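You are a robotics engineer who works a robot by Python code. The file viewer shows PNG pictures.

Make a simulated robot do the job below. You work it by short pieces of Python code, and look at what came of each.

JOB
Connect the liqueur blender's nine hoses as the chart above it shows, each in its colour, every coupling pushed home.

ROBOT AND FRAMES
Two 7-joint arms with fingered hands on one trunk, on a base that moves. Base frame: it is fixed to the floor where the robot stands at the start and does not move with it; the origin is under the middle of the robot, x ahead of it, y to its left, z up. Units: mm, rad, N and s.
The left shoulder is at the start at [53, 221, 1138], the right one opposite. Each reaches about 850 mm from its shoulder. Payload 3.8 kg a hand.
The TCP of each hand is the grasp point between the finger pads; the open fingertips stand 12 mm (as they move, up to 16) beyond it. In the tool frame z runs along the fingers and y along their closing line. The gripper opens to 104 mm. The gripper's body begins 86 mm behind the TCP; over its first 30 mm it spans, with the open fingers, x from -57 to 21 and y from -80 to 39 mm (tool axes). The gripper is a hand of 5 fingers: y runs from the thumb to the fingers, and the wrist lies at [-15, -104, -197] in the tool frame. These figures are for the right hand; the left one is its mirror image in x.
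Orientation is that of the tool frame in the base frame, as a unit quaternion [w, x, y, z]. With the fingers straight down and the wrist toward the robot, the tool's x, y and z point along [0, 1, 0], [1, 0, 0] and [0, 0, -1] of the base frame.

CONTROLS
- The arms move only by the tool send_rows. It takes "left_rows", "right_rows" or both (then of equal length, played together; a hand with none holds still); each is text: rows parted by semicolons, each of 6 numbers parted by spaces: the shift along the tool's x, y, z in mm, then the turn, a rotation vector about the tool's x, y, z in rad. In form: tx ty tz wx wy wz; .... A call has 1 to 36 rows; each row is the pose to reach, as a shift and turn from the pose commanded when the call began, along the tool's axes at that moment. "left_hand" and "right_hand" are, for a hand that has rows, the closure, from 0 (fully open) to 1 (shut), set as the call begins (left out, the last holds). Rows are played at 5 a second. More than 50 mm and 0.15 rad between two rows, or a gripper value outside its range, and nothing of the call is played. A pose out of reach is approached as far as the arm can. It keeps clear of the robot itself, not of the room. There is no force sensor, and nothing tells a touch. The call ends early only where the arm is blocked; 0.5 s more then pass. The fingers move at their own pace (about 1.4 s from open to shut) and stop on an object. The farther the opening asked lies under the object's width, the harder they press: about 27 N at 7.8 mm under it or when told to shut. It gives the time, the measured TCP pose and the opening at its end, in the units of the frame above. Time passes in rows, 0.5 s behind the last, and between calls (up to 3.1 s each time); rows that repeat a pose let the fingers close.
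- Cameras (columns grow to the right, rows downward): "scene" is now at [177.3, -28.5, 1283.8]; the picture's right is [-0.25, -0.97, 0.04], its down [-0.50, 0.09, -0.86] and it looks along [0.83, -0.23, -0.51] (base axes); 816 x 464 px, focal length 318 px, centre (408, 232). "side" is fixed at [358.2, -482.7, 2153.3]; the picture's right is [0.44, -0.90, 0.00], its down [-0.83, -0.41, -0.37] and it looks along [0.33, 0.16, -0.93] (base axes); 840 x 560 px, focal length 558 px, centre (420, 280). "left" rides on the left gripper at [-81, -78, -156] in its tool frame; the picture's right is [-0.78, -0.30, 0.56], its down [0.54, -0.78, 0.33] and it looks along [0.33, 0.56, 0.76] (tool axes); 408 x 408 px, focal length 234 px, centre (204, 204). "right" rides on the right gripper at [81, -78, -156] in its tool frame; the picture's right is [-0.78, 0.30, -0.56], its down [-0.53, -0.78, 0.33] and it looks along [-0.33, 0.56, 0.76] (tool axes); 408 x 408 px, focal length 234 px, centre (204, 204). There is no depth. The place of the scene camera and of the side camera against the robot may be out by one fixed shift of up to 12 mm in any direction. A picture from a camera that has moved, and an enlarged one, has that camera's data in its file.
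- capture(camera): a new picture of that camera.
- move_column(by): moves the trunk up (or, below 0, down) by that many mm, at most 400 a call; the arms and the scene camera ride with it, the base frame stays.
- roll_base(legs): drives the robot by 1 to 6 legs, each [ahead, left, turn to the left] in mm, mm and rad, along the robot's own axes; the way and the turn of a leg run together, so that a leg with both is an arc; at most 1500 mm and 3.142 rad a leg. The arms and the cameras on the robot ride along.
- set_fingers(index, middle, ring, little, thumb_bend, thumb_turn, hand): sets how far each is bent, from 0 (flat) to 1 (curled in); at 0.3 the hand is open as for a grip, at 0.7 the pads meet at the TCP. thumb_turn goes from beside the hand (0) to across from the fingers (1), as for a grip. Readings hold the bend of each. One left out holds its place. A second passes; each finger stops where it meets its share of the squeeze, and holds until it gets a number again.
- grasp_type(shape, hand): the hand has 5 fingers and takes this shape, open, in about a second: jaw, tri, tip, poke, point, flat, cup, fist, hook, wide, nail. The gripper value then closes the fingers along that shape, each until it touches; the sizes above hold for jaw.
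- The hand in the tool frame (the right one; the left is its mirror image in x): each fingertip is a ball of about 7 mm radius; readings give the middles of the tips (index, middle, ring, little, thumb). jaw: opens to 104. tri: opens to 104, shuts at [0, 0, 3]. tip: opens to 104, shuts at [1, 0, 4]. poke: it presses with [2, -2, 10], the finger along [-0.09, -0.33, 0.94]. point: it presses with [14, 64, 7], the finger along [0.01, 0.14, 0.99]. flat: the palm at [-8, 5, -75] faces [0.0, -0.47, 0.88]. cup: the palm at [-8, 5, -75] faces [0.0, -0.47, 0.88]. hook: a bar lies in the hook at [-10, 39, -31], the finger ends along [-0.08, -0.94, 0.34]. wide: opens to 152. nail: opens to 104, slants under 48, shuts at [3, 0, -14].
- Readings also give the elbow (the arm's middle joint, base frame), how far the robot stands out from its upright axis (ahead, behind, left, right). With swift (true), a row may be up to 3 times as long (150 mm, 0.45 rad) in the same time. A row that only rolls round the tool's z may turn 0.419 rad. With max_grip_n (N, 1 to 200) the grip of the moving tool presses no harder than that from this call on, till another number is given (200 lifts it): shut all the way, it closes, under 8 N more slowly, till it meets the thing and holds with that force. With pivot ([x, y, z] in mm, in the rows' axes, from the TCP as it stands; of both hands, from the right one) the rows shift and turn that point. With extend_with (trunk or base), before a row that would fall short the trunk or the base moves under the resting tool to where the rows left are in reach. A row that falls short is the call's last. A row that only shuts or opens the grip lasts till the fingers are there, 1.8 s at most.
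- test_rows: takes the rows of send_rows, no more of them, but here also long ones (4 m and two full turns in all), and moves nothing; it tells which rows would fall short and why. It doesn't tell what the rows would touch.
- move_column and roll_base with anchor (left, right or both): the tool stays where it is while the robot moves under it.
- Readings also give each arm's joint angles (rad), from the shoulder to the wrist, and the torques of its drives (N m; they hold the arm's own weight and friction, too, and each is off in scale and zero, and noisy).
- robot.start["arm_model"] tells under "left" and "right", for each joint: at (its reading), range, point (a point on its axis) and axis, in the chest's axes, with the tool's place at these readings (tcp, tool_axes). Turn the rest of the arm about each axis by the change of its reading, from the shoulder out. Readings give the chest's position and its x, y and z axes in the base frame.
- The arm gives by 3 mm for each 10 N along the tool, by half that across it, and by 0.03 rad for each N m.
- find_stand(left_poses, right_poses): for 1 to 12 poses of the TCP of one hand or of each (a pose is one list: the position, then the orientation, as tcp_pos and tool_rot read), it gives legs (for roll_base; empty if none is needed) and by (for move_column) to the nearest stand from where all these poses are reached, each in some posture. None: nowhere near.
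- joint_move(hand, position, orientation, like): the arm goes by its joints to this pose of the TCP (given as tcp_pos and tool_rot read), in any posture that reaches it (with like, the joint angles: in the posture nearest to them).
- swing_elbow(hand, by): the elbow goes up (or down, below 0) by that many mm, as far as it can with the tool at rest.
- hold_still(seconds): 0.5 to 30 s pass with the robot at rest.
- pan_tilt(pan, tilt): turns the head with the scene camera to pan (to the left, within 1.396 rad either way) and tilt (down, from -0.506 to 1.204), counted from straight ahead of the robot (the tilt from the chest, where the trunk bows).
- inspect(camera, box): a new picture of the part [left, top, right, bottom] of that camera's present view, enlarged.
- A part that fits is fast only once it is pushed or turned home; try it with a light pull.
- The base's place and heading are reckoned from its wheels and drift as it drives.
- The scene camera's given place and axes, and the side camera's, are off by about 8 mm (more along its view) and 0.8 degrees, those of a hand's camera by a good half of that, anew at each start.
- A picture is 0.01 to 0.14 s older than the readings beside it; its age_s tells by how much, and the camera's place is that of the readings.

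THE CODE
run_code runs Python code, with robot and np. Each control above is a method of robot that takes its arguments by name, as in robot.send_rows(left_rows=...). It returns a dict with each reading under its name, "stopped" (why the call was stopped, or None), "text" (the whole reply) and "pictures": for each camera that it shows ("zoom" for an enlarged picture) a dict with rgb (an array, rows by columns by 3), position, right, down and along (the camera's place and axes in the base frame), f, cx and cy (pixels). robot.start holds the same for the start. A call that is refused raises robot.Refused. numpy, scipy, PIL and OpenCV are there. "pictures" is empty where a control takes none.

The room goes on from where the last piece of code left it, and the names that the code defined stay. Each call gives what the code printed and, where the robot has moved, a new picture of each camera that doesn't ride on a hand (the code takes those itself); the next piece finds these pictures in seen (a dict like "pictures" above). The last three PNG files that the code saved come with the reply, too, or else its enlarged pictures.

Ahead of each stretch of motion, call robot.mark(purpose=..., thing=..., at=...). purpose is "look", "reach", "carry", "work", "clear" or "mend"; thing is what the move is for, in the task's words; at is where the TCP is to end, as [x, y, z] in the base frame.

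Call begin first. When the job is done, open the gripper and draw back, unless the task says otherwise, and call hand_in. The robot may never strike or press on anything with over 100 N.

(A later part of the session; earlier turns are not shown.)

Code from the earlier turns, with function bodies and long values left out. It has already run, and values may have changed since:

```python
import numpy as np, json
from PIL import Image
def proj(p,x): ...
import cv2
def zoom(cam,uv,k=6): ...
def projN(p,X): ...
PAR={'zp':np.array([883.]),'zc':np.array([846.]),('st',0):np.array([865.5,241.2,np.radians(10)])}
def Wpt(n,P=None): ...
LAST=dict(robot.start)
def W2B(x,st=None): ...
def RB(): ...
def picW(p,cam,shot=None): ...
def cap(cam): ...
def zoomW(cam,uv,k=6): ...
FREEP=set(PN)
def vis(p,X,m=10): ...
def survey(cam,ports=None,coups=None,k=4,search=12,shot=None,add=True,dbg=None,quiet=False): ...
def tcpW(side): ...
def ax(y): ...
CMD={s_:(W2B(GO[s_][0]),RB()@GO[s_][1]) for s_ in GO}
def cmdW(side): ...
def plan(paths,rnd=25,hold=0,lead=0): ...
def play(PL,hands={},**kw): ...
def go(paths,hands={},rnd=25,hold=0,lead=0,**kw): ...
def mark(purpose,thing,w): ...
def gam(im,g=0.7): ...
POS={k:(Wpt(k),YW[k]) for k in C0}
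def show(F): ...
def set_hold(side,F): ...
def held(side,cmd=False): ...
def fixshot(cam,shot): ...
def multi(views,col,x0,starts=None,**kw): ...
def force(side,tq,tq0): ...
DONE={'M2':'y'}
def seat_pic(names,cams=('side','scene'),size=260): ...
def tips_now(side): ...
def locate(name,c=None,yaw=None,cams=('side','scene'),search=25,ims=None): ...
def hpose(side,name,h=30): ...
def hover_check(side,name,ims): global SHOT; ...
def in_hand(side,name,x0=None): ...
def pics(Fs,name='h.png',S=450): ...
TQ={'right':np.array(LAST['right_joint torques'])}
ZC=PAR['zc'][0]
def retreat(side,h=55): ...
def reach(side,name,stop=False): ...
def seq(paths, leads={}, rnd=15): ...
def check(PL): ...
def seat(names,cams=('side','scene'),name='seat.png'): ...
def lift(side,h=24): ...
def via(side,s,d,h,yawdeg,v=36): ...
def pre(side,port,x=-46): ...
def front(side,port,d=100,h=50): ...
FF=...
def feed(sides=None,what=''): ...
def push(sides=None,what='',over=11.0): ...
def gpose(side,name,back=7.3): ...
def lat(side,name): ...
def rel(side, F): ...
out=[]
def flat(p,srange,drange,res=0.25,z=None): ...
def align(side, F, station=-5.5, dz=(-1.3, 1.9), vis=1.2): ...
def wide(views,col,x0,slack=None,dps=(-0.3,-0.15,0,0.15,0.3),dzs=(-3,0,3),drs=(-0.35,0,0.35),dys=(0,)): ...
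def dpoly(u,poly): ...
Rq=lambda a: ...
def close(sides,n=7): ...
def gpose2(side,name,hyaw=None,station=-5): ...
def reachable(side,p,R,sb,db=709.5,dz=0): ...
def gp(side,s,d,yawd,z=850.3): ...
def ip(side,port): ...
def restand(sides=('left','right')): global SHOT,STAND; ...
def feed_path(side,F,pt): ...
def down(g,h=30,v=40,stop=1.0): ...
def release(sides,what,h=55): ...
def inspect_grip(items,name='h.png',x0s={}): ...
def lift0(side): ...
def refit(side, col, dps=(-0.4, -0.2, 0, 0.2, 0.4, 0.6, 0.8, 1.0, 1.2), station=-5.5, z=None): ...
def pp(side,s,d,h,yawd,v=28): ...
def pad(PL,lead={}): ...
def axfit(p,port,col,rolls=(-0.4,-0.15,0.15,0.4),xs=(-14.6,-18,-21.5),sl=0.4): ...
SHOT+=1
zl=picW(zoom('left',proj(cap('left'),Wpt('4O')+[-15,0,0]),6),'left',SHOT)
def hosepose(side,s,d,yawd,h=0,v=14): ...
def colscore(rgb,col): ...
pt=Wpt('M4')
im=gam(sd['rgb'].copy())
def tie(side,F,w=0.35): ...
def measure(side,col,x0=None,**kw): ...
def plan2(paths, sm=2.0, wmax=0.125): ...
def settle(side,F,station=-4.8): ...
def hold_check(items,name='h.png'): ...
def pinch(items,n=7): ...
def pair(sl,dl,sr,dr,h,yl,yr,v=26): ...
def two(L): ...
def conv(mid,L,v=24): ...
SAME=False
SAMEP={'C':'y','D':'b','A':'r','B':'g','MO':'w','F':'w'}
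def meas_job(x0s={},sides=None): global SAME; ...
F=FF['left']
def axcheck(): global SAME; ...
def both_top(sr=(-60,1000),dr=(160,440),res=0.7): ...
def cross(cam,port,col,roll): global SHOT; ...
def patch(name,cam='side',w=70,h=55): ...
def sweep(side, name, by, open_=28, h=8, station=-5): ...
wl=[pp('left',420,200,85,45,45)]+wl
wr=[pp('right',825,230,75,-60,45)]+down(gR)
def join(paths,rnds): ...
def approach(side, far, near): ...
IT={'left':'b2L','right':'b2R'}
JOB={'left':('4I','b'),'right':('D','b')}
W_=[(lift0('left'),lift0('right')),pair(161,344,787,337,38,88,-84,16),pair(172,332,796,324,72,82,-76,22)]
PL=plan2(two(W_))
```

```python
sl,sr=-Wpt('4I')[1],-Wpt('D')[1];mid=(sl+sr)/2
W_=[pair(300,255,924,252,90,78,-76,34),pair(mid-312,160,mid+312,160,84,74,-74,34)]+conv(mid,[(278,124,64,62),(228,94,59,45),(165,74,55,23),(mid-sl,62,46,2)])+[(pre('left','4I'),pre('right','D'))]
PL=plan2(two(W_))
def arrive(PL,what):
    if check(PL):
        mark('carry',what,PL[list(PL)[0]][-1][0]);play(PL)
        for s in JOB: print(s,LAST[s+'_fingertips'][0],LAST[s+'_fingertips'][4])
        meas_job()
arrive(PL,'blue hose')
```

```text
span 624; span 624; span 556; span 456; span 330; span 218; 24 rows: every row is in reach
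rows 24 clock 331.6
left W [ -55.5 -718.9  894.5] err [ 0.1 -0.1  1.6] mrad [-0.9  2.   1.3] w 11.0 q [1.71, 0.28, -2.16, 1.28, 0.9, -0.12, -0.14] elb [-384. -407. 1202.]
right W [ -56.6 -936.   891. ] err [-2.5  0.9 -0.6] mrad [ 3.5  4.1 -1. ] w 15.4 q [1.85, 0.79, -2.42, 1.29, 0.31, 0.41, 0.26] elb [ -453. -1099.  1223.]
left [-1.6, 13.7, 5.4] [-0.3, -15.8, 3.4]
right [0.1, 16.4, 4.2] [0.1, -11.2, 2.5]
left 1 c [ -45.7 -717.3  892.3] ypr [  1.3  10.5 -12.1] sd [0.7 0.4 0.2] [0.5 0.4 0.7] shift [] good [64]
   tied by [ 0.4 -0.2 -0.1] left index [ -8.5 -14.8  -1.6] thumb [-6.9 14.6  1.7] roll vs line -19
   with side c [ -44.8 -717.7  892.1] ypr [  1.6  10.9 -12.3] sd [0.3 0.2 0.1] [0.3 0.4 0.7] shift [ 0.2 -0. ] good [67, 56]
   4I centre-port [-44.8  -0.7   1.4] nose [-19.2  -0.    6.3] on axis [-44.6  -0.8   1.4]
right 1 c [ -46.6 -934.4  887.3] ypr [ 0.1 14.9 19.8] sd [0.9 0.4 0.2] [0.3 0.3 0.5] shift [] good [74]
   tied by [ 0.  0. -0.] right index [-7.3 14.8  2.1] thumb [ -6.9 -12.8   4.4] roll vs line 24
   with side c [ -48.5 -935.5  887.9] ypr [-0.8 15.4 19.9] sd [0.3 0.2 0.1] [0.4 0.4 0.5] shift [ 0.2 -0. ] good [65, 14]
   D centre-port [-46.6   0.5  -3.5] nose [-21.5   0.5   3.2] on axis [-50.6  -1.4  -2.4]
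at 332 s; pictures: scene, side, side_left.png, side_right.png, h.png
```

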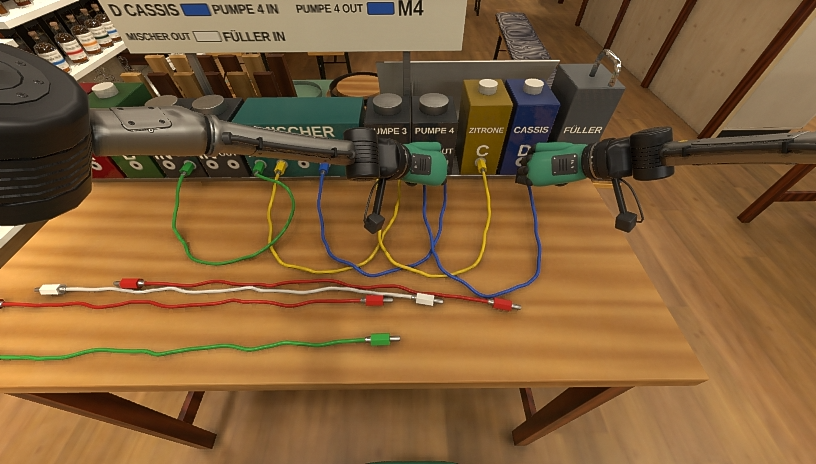

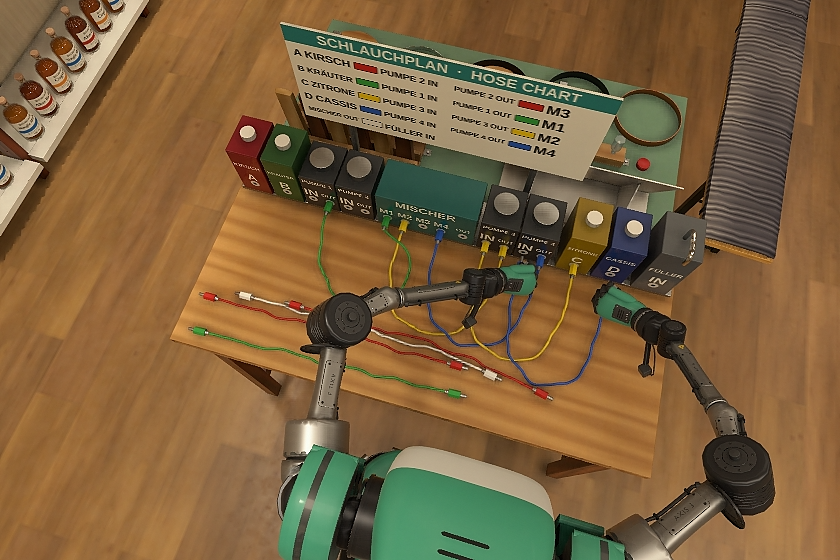

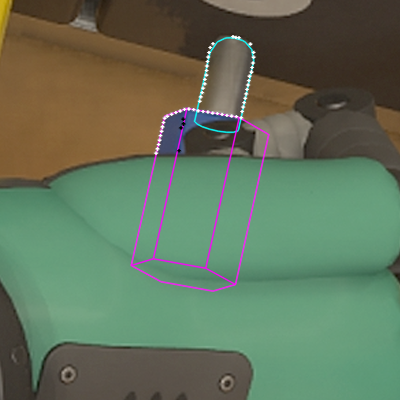

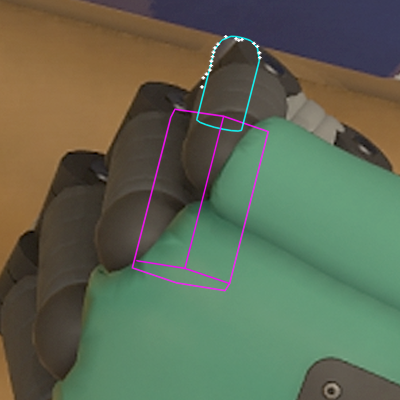

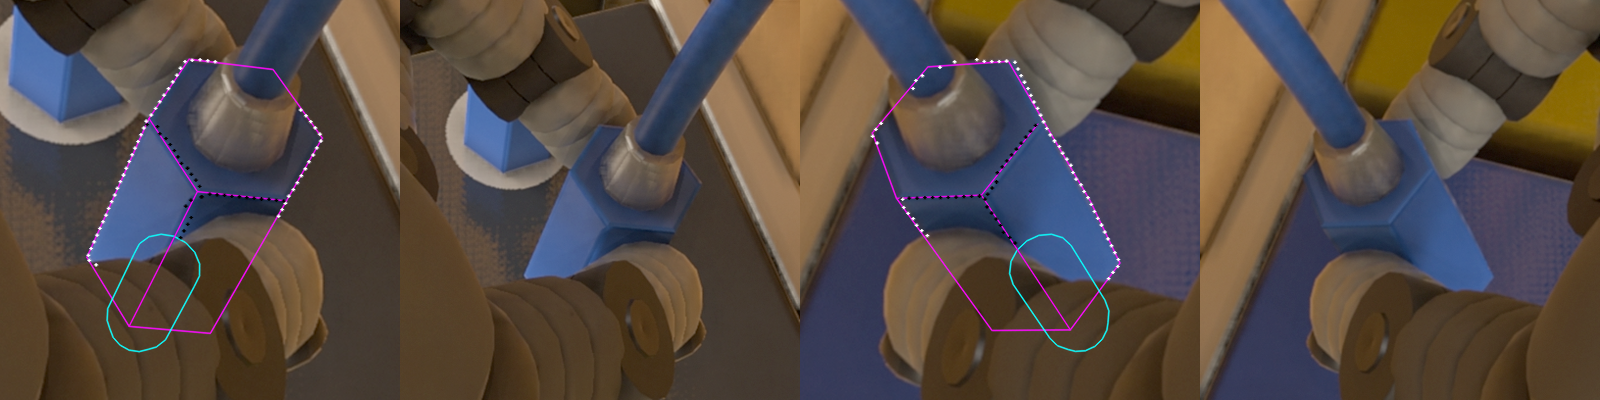

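```python
print(FF['right']['ports'],FF['left']['ports'],[ (k,np.round(v*[1,1,1,1e3,1e3,1e3],1)) for k,v in PAR.items() if k[0]=='sh' and k[1][1]>=SHOT-1])
F=FF['right'];pt=Wpt('D');out=[]
for cam,k in(('scene',10),('side',14)):
    sd=zoomW(cam,proj(cap(cam),pt+[-25,0,0]),k);im=gam(sd['rgb'].copy())
    for u in projN(sd,np.array([F['c']+x*F['R'][:,0] for x in(-22,-14.2,0,14.2,20,26,30.2)])): cv2.circle(im,(int(u[0]),int(u[1])),2,(255,0,255),-1)
    u=proj(sd,pt);cv2.circle(im,(int(u[0]),int(u[1])),2,(255,0,0),-1);out.append(im[:464])
zl=zoomW('left',proj(cap('left'),F['c']),6);im=gam(zl['rgb'].copy())
for u in projN(zl,np.array([F['c']+x*F['R'][:,0] for x in(-22,-14.2,0,14.2,20,26,30.2)]+[pt])): cv2.circle(im,(int(u[0]),int(u[1])),2,(255,0,255),-1)
Image.fromarray(np.hstack([out[0][:,100:700],out[1][:,120:720],cv2.resize(im,(464,464))])).save('h.png')
```

```text
Traceback (most recent call last):
  File "code146", line 1, in <module>
    print(FF['right']['ports'],FF['left']['ports'],[ (k,np.round(v*[1,1,1,1e3,1e3,1e3],1)) for k,v in PAR.items() if k[0]=='sh' and k[1][1]>=SHOT-1])
                               ~~~~~~~~~~^^^^^^^^^
KeyError: 'ports'
at 332 s; pictures: none, as the robot has not moved
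```

```python
print(FF['right']['ports'],[ (k,np.round(v*[1,1,1,1e3,1e3,1e3],1)) for k,v in PAR.items() if k[0]=='sh' and k[1][1]>=SHOT-1])
F=FF['right'];pt=Wpt('D');out=[]
for cam,k in(('scene',10),('side',14)):
    sd=zoomW(cam,proj(cap(cam),pt+[-25,0,0]),k);im=gam(sd['rgb'].copy())
    for u in projN(sd,np.array([F['c']+x*F['R'][:,0] for x in(-22,-14.2,0,14.2,20,26,30.2)])): cv2.circle(im,(int(u[0]),int(u[1])),2,(255,0,255),-1)
    u=proj(sd,pt);cv2.circle(im,(int(u[0]),int(u[1])),2,(255,0,0),-1);out.append(im[:464])
zl=zoomW('left',proj(cap('left'),F['c']),6);im=gam(zl['rgb'].copy())
for u in projN(zl,np.array([F['c']+x*F['R'][:,0] for x in(-22,-14.2,0,14.2,20,26,30.2)]+[pt])): cv2.circle(im,(int(u[0]),int(u[1])),2,(255,0,255),-1)
Image.fromarray(np.hstack([out[0][:,100:700],out[1][:,120:720],cv2.resize(im,(464,464))])).save('h.png')
```

```text
['4I'] [(('sh', ('left', 49)), array([ 0.1,  0.2,  0.1, -2.4,  0.6, -0.3])), (('sh', ('right', 50)), array([-0.3,  0.3,  0.1, -2.6, -2.5, -0. ]))]
at 332 s; pictures: h.png
```

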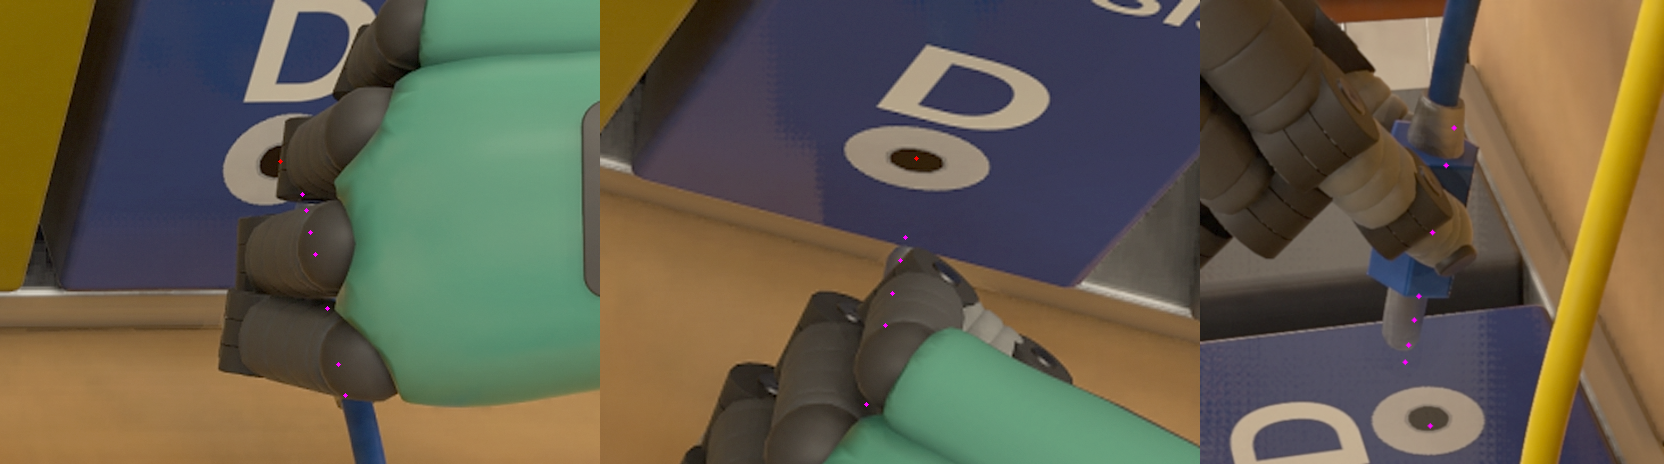

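```python
OTHER={'left':'right','right':'left'}
def add_views(side):
    global SHOT,SAME
    n,col=JOB[side];F=FF[side];o=OTHER[side];full=cap(o)
    if not vis(full,F['c'],10): print('not seen');return
    SHOT+=1;g_=survey(o,ports=[n],coups=[],search=6,quiet=True)
    if g_: fixshot(o,SHOT)
    zo=picW(zoom(o,proj(full,F['c']+[10,0,0]),6),o,SHOT);sd=zoomW('side',proj(cap('side'),F['c']+[26,0,0]),10)
    SAME=SAMEP.get(n)==col
    try:
        G=multi([zo,F['z'],sd],col,F['x'],starts=[(0,0,0),(-0.04,0,0),(0.04,0,0)],slack=[1,1.0,0.5],pins=[True,False,True],rngs=(3,2,1.2,0.7))
    finally: SAME=False
    G['z']=F['z'];print(side,list(g_),end=' ');show(G);pt=Wpt(n);print('  ',n,'centre-port',G['c']-pt,'nose',G['c']+26*G['R'][:,0]-pt);return G
GG={s:add_views(s) for s in JOB}
Image.fromarray(np.vstack([np.hstack(G['ims']) for G in GG.values()])).save('h.png')
```

```text
left [] c [ -45.7 -717.1  892.4] ypr [  1.6  10.6 -12.6] sd [0.2 0.4 0.1] [0.2 0.2 0.5] shift [-0.  -0.1  0.9 -0.6] good [75, 65, 54]
   4I centre-port [-45.7  -0.2   1.7] nose [-20.2   0.5   6.4]
right ['D'] c [ -48.9 -936.2  888.4] ypr [ 0.  13.8 18.9] sd [0.2 0.4 0.1] [0.2 0.1 0.4] shift [-0.2 -0.8 -0.1 -0.4] good [84, 65, 14]
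   D centre-port [-48.9  -1.4  -2.3] nose [-23.7  -1.3   3.9]
at 332 s; pictures: h.png
```

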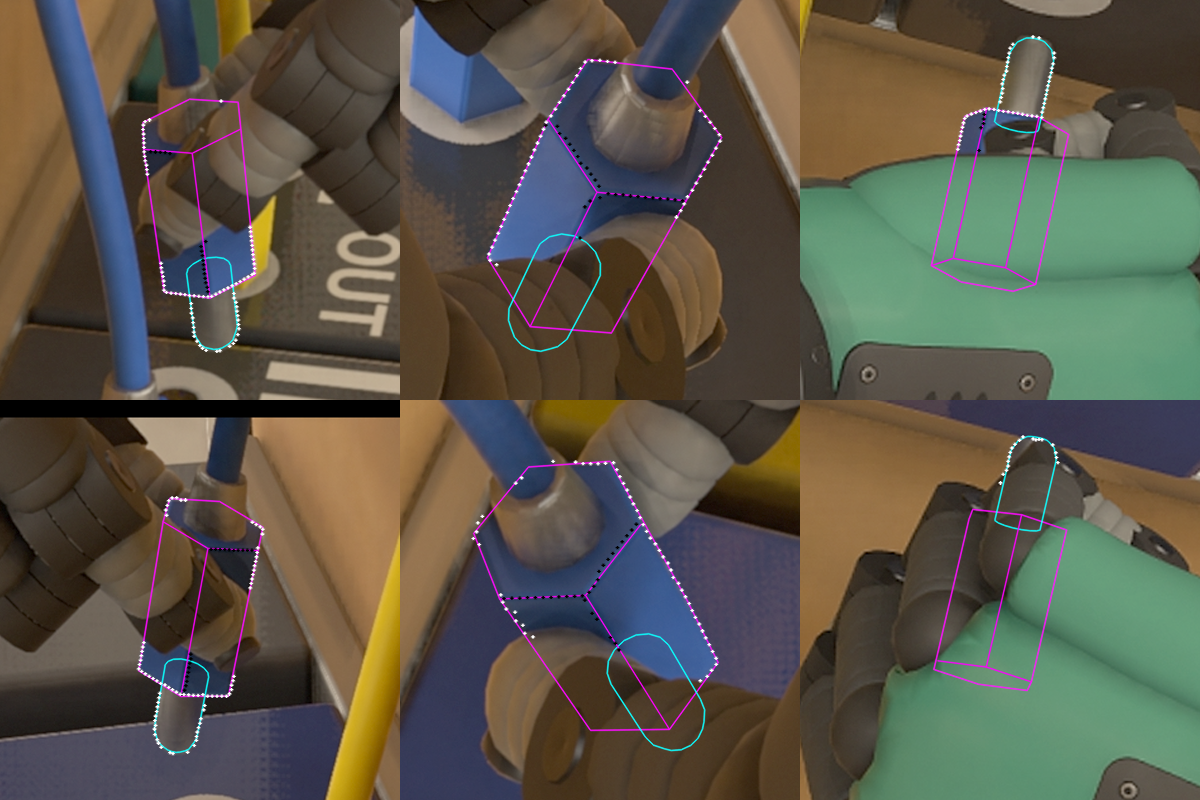

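```python
for s,G in GG.items(): FF[s]=G;set_hold(s,G)
feed(what='blue hose couplings into PUMPE 4 IN and D')
GG={s:add_views(s) for s in JOB}
Image.fromarray(np.hstack([im for G in GG.values() for im in G['ims'][:2]])).save('h.png')
```

```text
rows 7 clock 333.5
left W [ -34.1 -719.8  890.9] err [-1.1 -1.4 -0.3] mrad [ 1.1  0.6 -0.9] w 12.6 q [1.82, 0.13, -2.42, 1.14, 1.04, 0.08, -0.04] elb [-380. -448. 1222.]
right W [ -32.4 -935.6  893.3] err [-4.2 -0.2 -0.6] mrad [ 4.3  4.1 -2.1] w 14.8 q [1.76, 0.76, -2.28, 1.16, 0.1, 0.46, 0.44] elb [ -445. -1088.  1200.]
left [-0.6, 12.2, 3.5] [-2.2, -13.9, 3.3]
right [-0.3, 15.6, 4.0] [0.1, -11.2, 2.5]
left 0 c [ -28.2 -717.1  889.3] ypr [  2.6   4.  -19.2] sd [0.9 0.6 0.4] [0.7 0.5 0.8] shift [] good [63]
   tied by [ 1.3 -0.6 -0.4] left index [ -6.3 -14.   -0.9] thumb [-4.9 12.1 -0.9] roll vs line -19
   4I centre-port [-27.   -0.7  -1.8] nose [-1.1  0.4  0. ] on axis [-29.7   0.6  -1. ]
right 0 c [ -25.7 -936.   889.6] ypr [ 0.3  1.7 22.2] sd [0.7 0.4 0.2] [0.5 0.3 0.6] shift [] good [71]
   tied by [ 1.2  0.6 -0.3] right index [-5.3 15.4  1.1] thumb [ -5.8 -11.3   2.9] roll vs line 26
   D centre-port [-24.4  -0.6  -1.4] nose [ 1.5 -0.4 -0.7] on axis [-24.9  -0.8  -1.3]
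left [] c [ -25.4 -718.5  888.5] ypr [  1.9   3.7 -17. ] sd [0.2 0.4 0.1] [0.4 0.3 0.5] shift [ 0.1 -0.4 -0.4  0.4] good [34, 66, 22]
   4I centre-port [-25.4  -1.5  -2.2] nose [ 0.5 -0.7 -0.5]
right [] c [ -25.5 -936.4  889.6] ypr [-0.2  1.6 22. ] sd [0.3 0.4 0.1] [0.3 0.2 0.4] shift [ 0.1 -0.3 -0.2 -0.2] good [67, 70, 8]
   D centre-port [-25.5  -1.5  -1.1] nose [ 0.5 -1.6 -0.4]
at 334 s; pictures: scene, side, h.png
```

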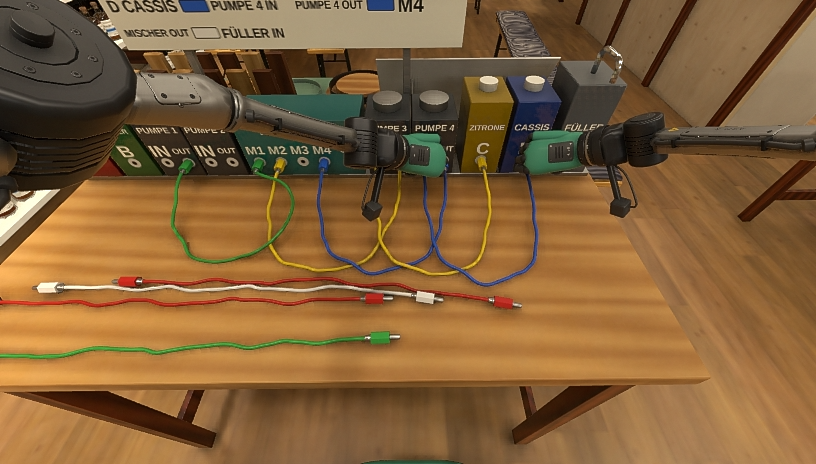

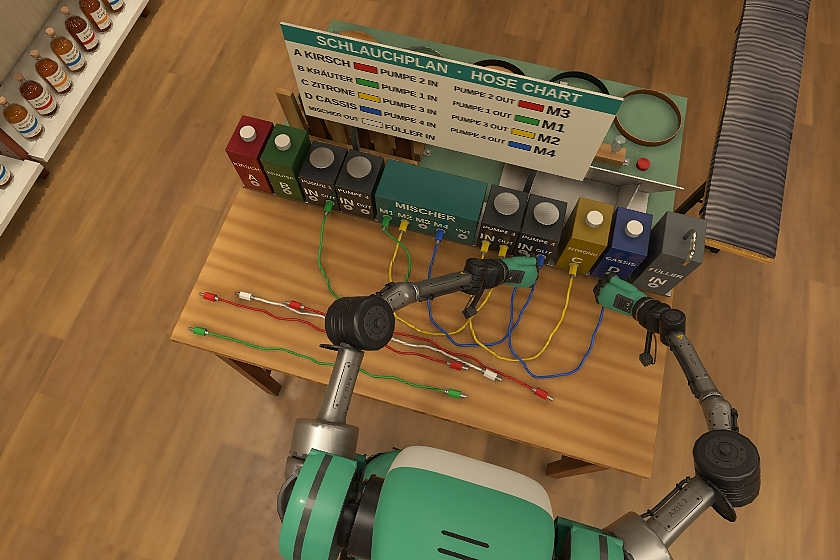

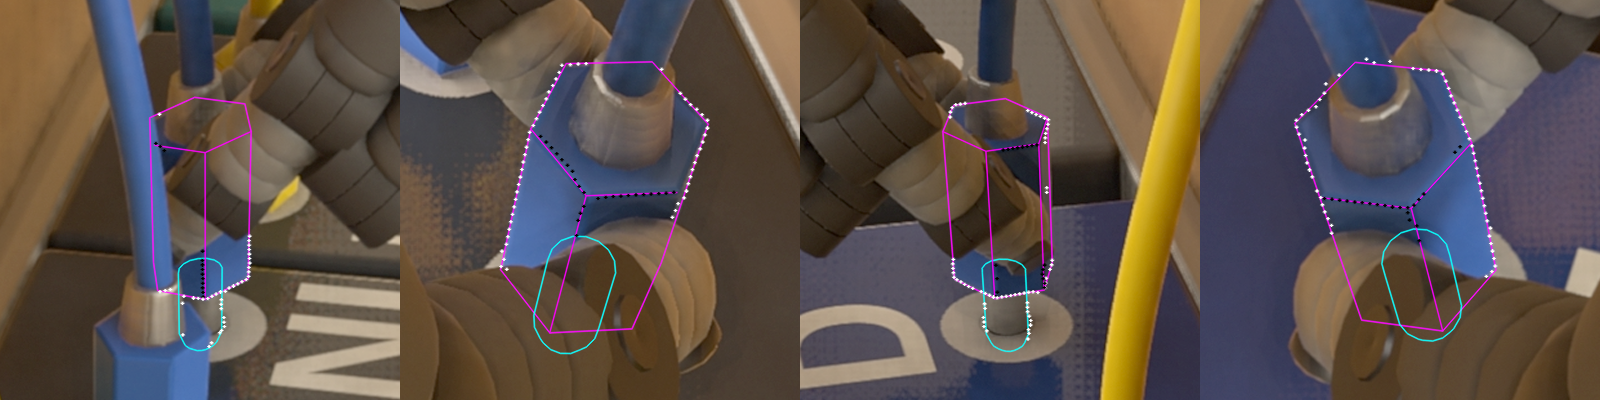

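```python
for s,G in GG.items(): FF[s]=G;G['c'][1]+=0.7;set_hold(s,G)
push(what='blue hose couplings home in PUMPE 4 IN and D',over=12);axcheck()
def cross2():
    global SAME
    L=[]
    for s,(n,col) in JOB.items():
        SAME=SAMEP.get(n)==col
        try: L.append(cv2.resize(cross(OTHER[s],n,col,FF[s]['x'][5]),(800,400)))
        except Exception as ex: print(ex)
        finally: SAME=False
    Image.fromarray(np.hstack(L)).save('h.png')
cross2();both_top()
```

```text
rows 7 clock 335.3
left W [ -24.5 -719.6  893.9] err [-13.2  -1.9   0.5] mrad [ 0.9  9.8 -7.8] w 10.3 q [1.81, 0.04, -2.52, 1.02, 0.91, 0.18, 0.2] elb [-378. -468. 1224.]
right W [ -20.4 -934.1  895.9] err [-10.9   0.7   0.9] mrad [-2.6  4.6  3.5] w 12.8 q [1.72, 0.7, -2.27, 1.05, 0.1, 0.51, 0.45] elb [ -437. -1078.  1196.]
left force [24.1 -3.7 -6. ] [-0.8, 9.8, 3.0] [-5.4, -15.3, 2.6]
right force [13.3  0.5  2.7] [2.0, 14.7, 4.6] [4.4, -10.7, 1.7]
rows 2 clock 336.2
left W [ -26.2 -719.5  894.6] err [-0.2 -1.8  1.2] mrad [-1.7  1.  -4.3] w 9.9 q [1.79, 0.11, -2.42, 1.09, 0.77, 0.1, 0.23] elb [-382. -451. 1222.]
right W [ -23.4 -934.8  894.2] err [-1.5 -0.  -0.8] mrad [-2.   0.1  1.8] w 11.7 q [1.73, 0.73, -2.27, 1.11, 0.1, 0.48, 0.44] elb [ -438. -1086.  1202.]
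left 0 c [ -21.5 -717.5  890. ] ypr [  2.5   0.7 -27.9] sd [0.7 0.5 0.3] [0.8 0.5 0.7] shift [] good [63]
   tied by [-0.  0.  0.] left index [ -5.  -11.9   0.3] thumb [-4.2 12.5  1. ] roll vs line -30
   4I centre-port [-21.5  -0.5  -0.8] nose [ 4.5  0.6 -0.4] on axis [-22.9   0.2  -0.3]
right 0 c [ -20.7 -935.4  891.9] ypr [-2.9  0.2 26.1] sd [0.8 0.5 0.3] [0.7 0.5 0.6] shift [] good [72]
   tied by [ 0.6  0.3 -0.2] right index [-2.3 14.2 -1. ] thumb [ -2.4 -10.9  -1. ] roll vs line 26
   D centre-port [-20.   -0.3   1. ] nose [ 5.9 -1.6  1.1] on axis [-18.7   0.4   0.7]
4I x [-22.6   0.   -0.2] sd 0.29200467069409636 [64] roll -29
D x [-19.5   0.3   0.6] sd 0.30749220433203966 [73] roll 26
4I x [-19.4   0.1   0.2] sd 0.34371812530632684 [41] roll -23
D x [-18.8  -0.1  -0.8] sd 0.33369770351778505 [56] roll 23
at 336 s; pictures: scene, side, h.png, top.png
```

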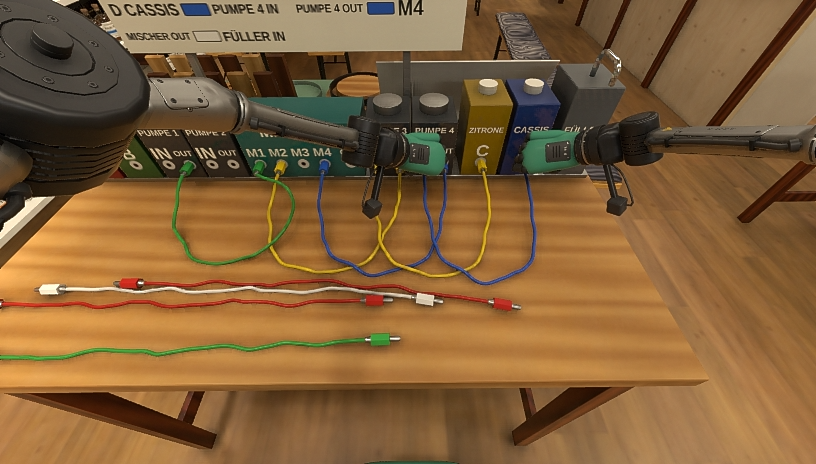

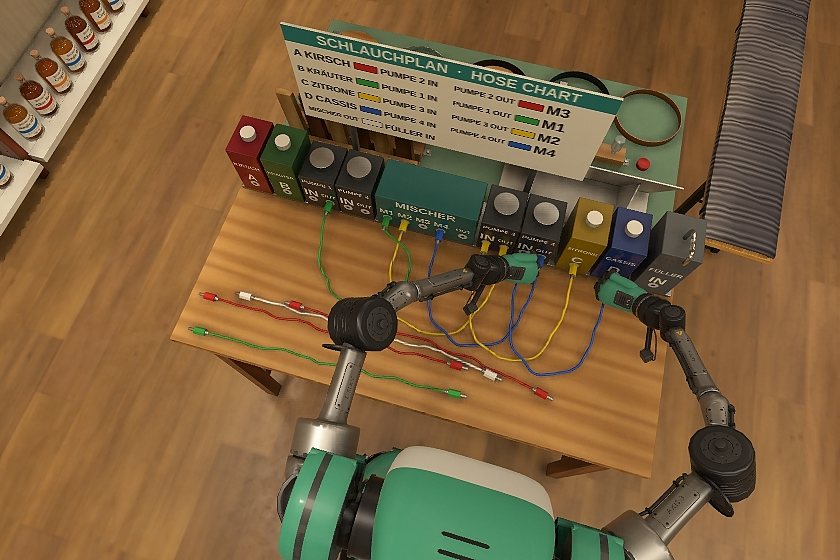

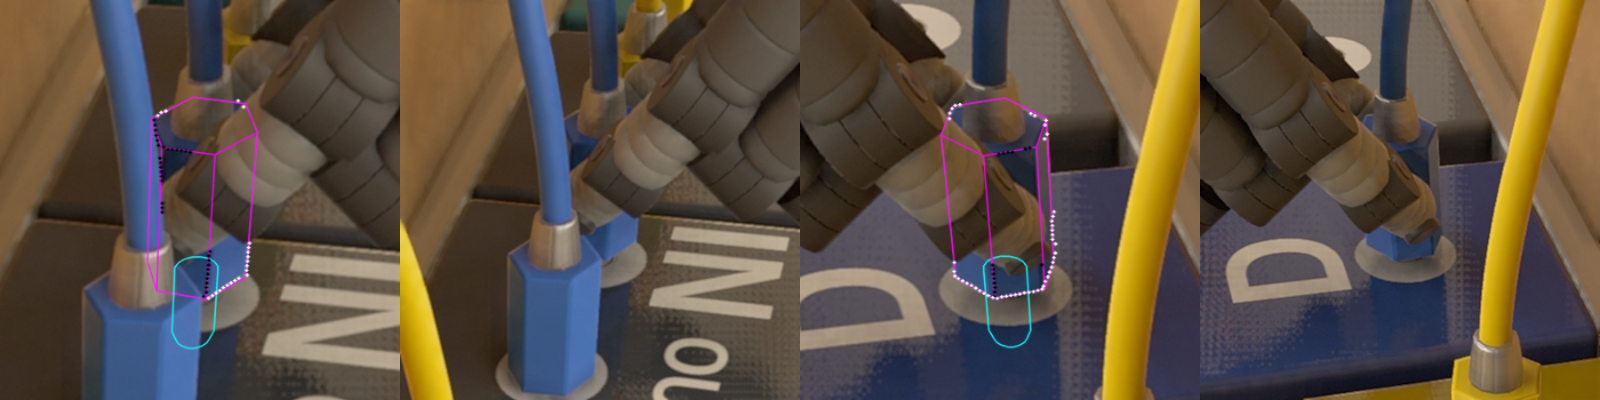

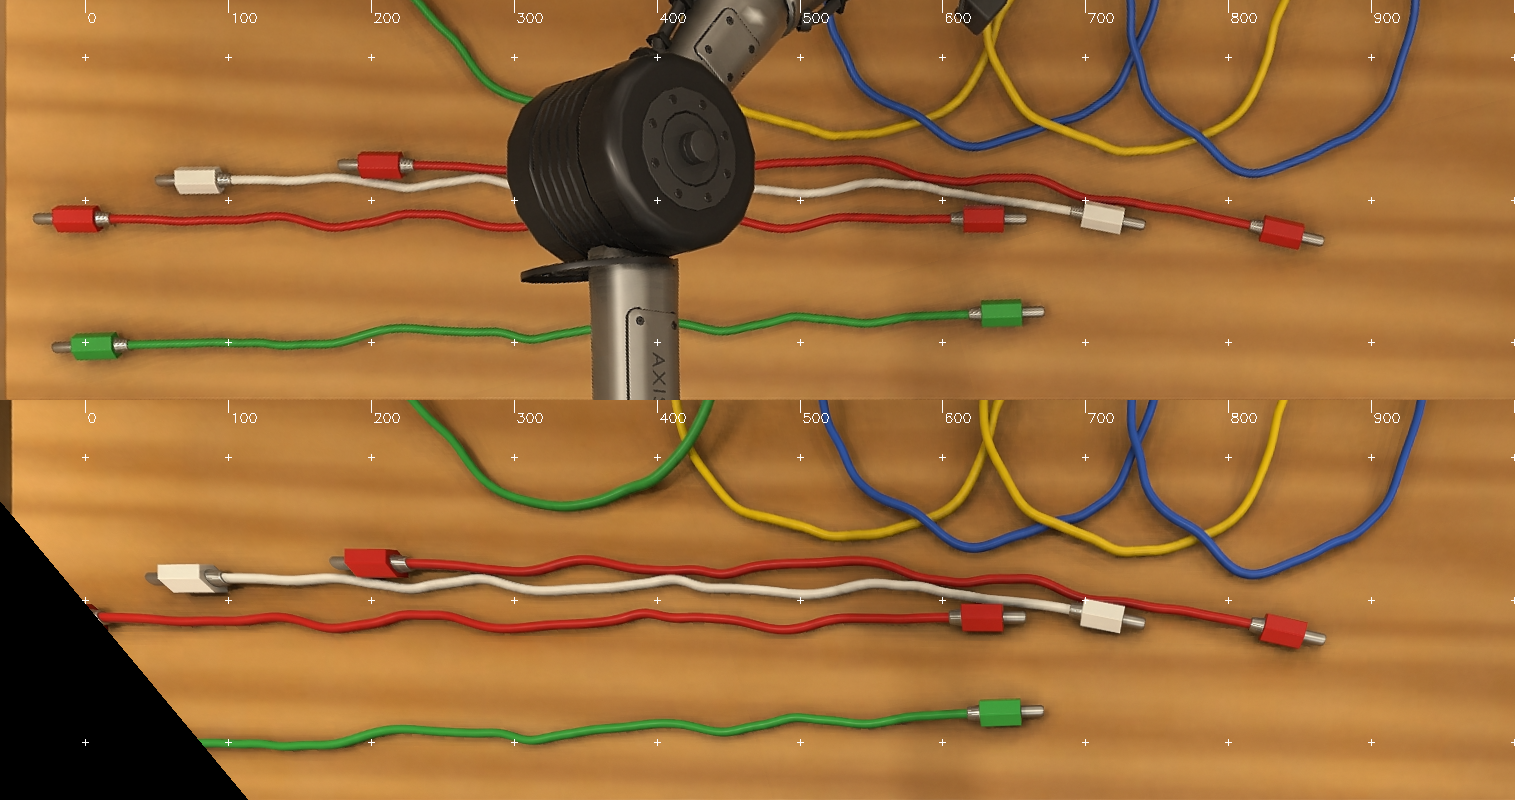

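```python
def push2(rem,what,over=15.5,dyz={}):
    ws={};back={}
    for s,r_ in rem.items():
        p,R=cmdW(s);l=np.r_[0,dyz.get(s,(0,0))];ws[s]=[(p+l+[r_+over,0,0],R,5)]
    s0=list(ws)[0];mark('work',what,ws[s0][-1][0]);play(plan(ws,2),{s:1.0 for s in ws},max_grip_n=27)
    for s in ws:
        e=tcpW(s)[0]-cmdW(s)[0];p,R=cmdW(s);print(s,'force',force(s,LAST[s+'_joint torques'],TQ[s]),LAST[s+'_fingertips'][0],LAST[s+'_fingertips'][4]);back[s]=[(p+[min(e[0],0)-1.0,0,0],R,9)]
    go(back);x0={}
    for s in ws: x=held(s);x[:3]=Wpt(JOB[s][0])+[-15,0,0];x[3:5]=0;x0[s]=x
    meas_job(x0,list(ws))
push2({'left':6.0,'right':4.5},'blue hose couplings home in PUMPE 4 IN and D',dyz={'left':(0.7,0.3),'right':(0,-0.6)});axcheck();cross2()
```

```text
rows 5 clock 337.7
left W [ -18.4 -720.6  896.9] err [-13.9  -3.6   3.2] mrad [ -2.1   8.4 -11.3] w 9.8 q [1.78, 0.05, -2.48, 0.97, 0.66, 0.19, 0.41] elb [-379. -466. 1214.]
right W [ -15.6 -935.3  894.9] err [-13.7  -0.5   0.5] mrad [-2.4  3.9  8.2] w 11.8 q [1.71, 0.67, -2.26, 1.0, 0.1, 0.54, 0.46] elb [ -431. -1071.  1195.]
left force [ 29.9  -5.8 -11.1] [-0.7, 7.6, 2.9] [-10.7, -15.1, 3.2]
right force [21.   0.5 -0.3] [1.8, 13.6, 3.0] [4.8, -11.0, 1.3]
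rows 2 clock 338.4
left W [ -20.2 -719.4  894. ] err [-0.8 -2.4  0.3] mrad [-3.5  2.1 -5.2] w 8.7 q [1.79, 0.1, -2.42, 1.04, 0.65, 0.13, 0.36] elb [-381. -456. 1216.]
right W [ -18.  -935.7  895. ] err [-1.4 -0.9  0.6] mrad [-2.9 -1.7  3.6] w 11.3 q [1.73, 0.71, -2.26, 1.08, 0.09, 0.49, 0.45] elb [ -436. -1079.  1199.]
left 0 c [ -15.  -717.2  889.8] ypr [  1.1  -0.1 -38.2] sd [1.2 0.9 0.5] [1.2 0.4 0.8] shift [] good [63]
   tied by [-0.8  0.4  0.3] left index [ -4.  -10.    1.1] thumb [-5.  12.2 -2.4] roll vs line -29
   4I centre-port [-15.8   0.2  -0.6] nose [10.2  0.7 -0.7] on axis [-16.1   0.4  -0.6]
right 0 c [ -14.7 -933.4  892.2] ypr [-0.8 -0.  28.1] sd [0.7 0.6 0.3] [1.  0.5 0.7] shift [] good [65]
   tied by [-1.2 -0.6  0.4] right index [ 0.1 12.7 -1.3] thumb [ -2.4 -13.   -2.1] roll vs line 26
   D centre-port [-15.9   0.9   1.8] nose [10.1  0.5  1.8] on axis [-15.7   1.    1.8]
4I x [-15.9   0.3  -0.5] sd 0.30992120998961653 [59] roll -38
D x [-22.2   0.1   0.1] sd 0.34876074285694997 [53] roll 12
4I x [-14.1   0.2   0.8] sd 0.34052328696533934 [31] roll -28
D x [-14.1  -0.3  -0.8] sd 0.2955830920383881 [65] roll 27
at 338 s; pictures: scene, side, h.png
```

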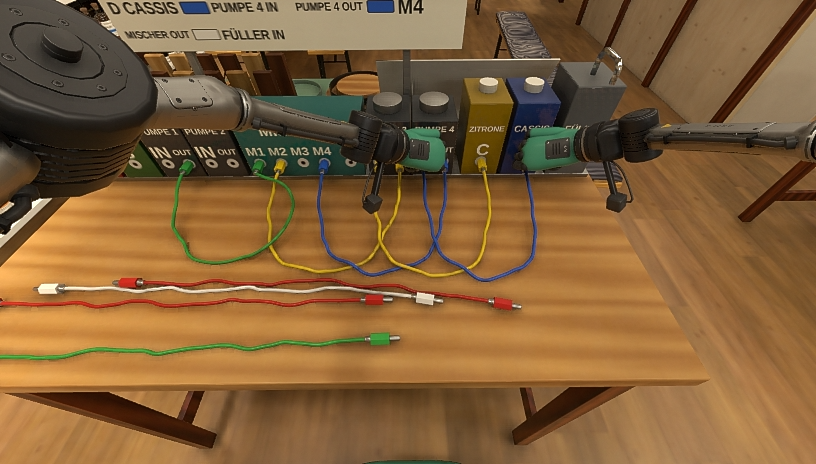

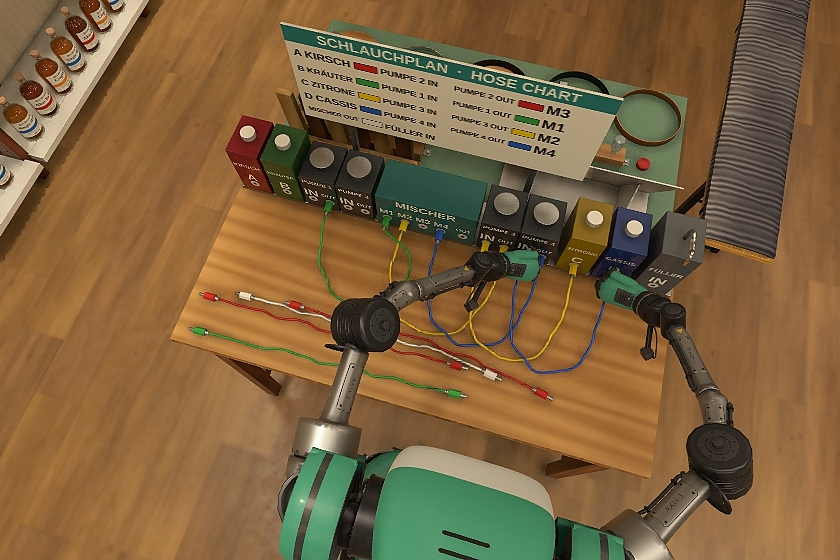

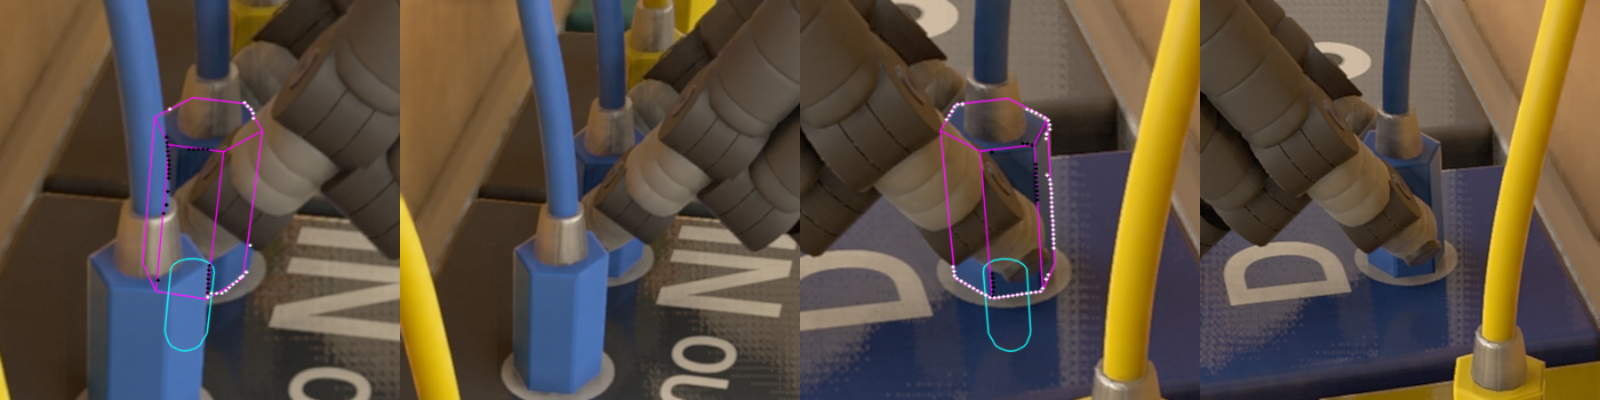

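```python
for n in('4I','D'): DONE[n]='b';FREEP.discard(n)
ims=[];locate('wL',ims=ims);locate('wR',[-313,-712,ZC],np.radians(-98),ims=ims)
Image.fromarray(np.vstack([np.hstack([patch('wL',w=75),patch('wR',w=75)]),np.hstack(ims)])).save('h.png')
```

```text
wL side [-286.9  -80.9  848.9] 90.8 [160]
wL scene [-286.9  -80.2  848.9] 90.6 [179]
wR side [-312.8 -711.5  848.9] -101.4 [142]
wR scene [-313.1 -710.9  848.9] -100.3 [152]
at 338 s; pictures: h.png
```

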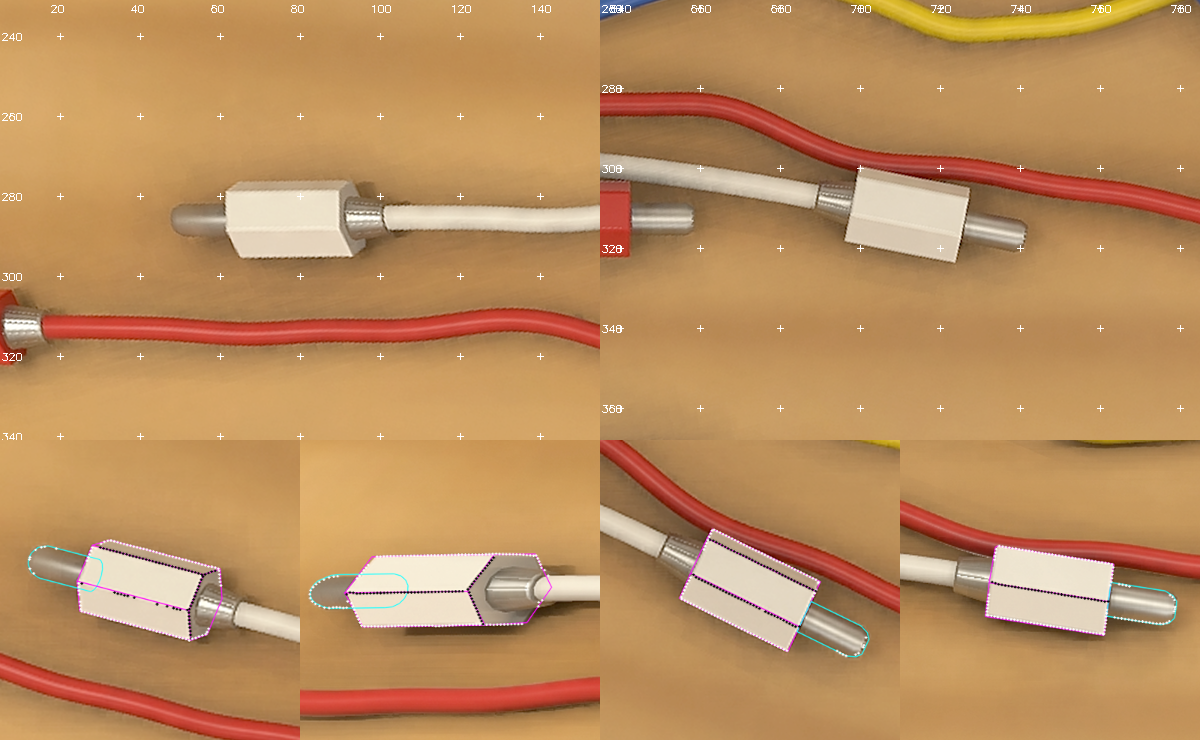

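```python
cL,yL=POS['wL'];gL=gpose2('left','wL');gL=(gL[0]+lat('left','wL')*3,gL[1])
cR,yR=POS['wR'];q=cR-10*ax(yR);print(q)
wr=[pp('right',790,250,85,-58,45),pp('right',-q[1],-q[0]+3.5,34,-92,36),pp('right',-q[1],-q[0]+3.5,8,-92,10),pp('right',-q[1],-q[0]+7.5+22,8,-90,6)]
wl=[pp('left',420,200,90,45,48)]+down(gL)
check(seq({'left':retreat('left')+wl,'right':retreat('right')+wr},rnd=4))
```

```text
[-311.3 -701.1  848.9]
24 rows: every row is in reach
at 338 s; pictures: scene, side
```

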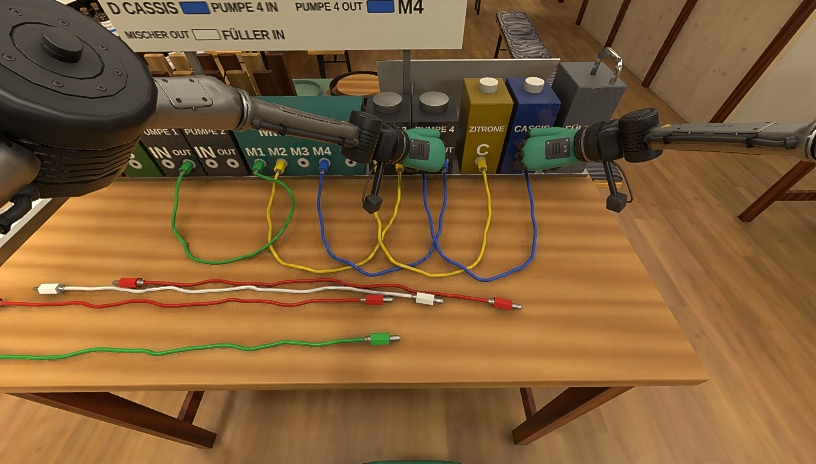

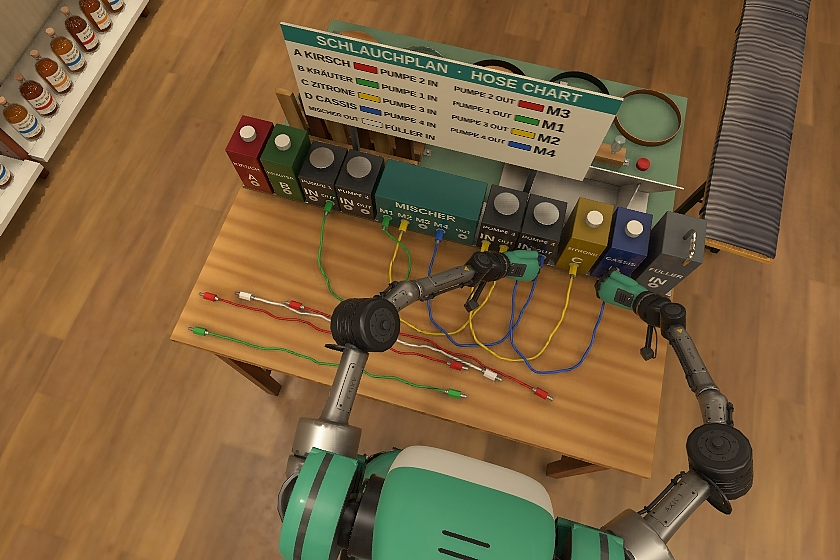

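```python
release(['left','right'],'blue hose couplings')
PL=pad({'left':plan({'left':wl},25)['left'],'right':approach('right',wr[:1],wr[1:])})
mark('reach','white hose couplings',wl[-1][0]);play(PL)
POS['wR']=(np.array([-333,-711,ZC]),np.radians(-97));IT={'left':'wL','right':'wR'};inspect_grip(IT)
```

```text
rows 8 clock 341.3
left W [ -83.8 -703.4  949.6] err [ 0.5 -1.4  0.9] mrad [ 0.3 -1.6 -3.5] w 30.7 q [1.93, 0.34, -2.22, 1.58, 0.57, -0.37, 0.43] elb [-398. -387. 1258.]
right W [ -81.7 -951.7  948.7] err [-0.  -1.9 -0.7] mrad [ 4.7 -0.3  3.2] w 28.9 q [2.13, 0.93, -2.53, 1.63, -0.07, 0.13, 0.75] elb [ -495. -1131.  1266.]
rows 21 clock 345.3
left W [-153.7 -540.1  945.4] err [ 129.6 -452.6   94.1] mrad [    3.2    -3.1 -1064.6] w 30.7 q [1.92, 0.84, -2.21, 2.05, 0.36, -0.79, 0.56] elb [-462. -264. 1243.]
right W [-177.9 -861.9  942.1] err [ 162.3 -163.1   83.1] mrad [ 16.5   2.  930.8] w 28.7 q [0.69, 0.89, -0.86, 2.14, -2.85, 1.12, 3.0] elb [ -543. -1118.  1046.]
c [-286.9  -80.2  848.9] ypr [90.6  0.   0. ] sd [6. 6. 6.] [17.2 17.2 34.4] shift [] good [0]
   in tool [ -11.1 -461.1  160.9]
left index [-479.  -140.8   93. ] thumb [-441.4 -117.6   94.2] roll vs line -3
c [-333.  -711.   848.9] ypr [-97.   0.   0.] sd [6. 6. 6.] [17.2 17.2 34.4] shift [] good [0]
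   in tool [214.1  32.  -93. ]
right index [113.5 184.9  89.3] thumb [151.2 163.3  91.7] roll vs line 6
at 345 s; pictures: scene, side, h.png
```

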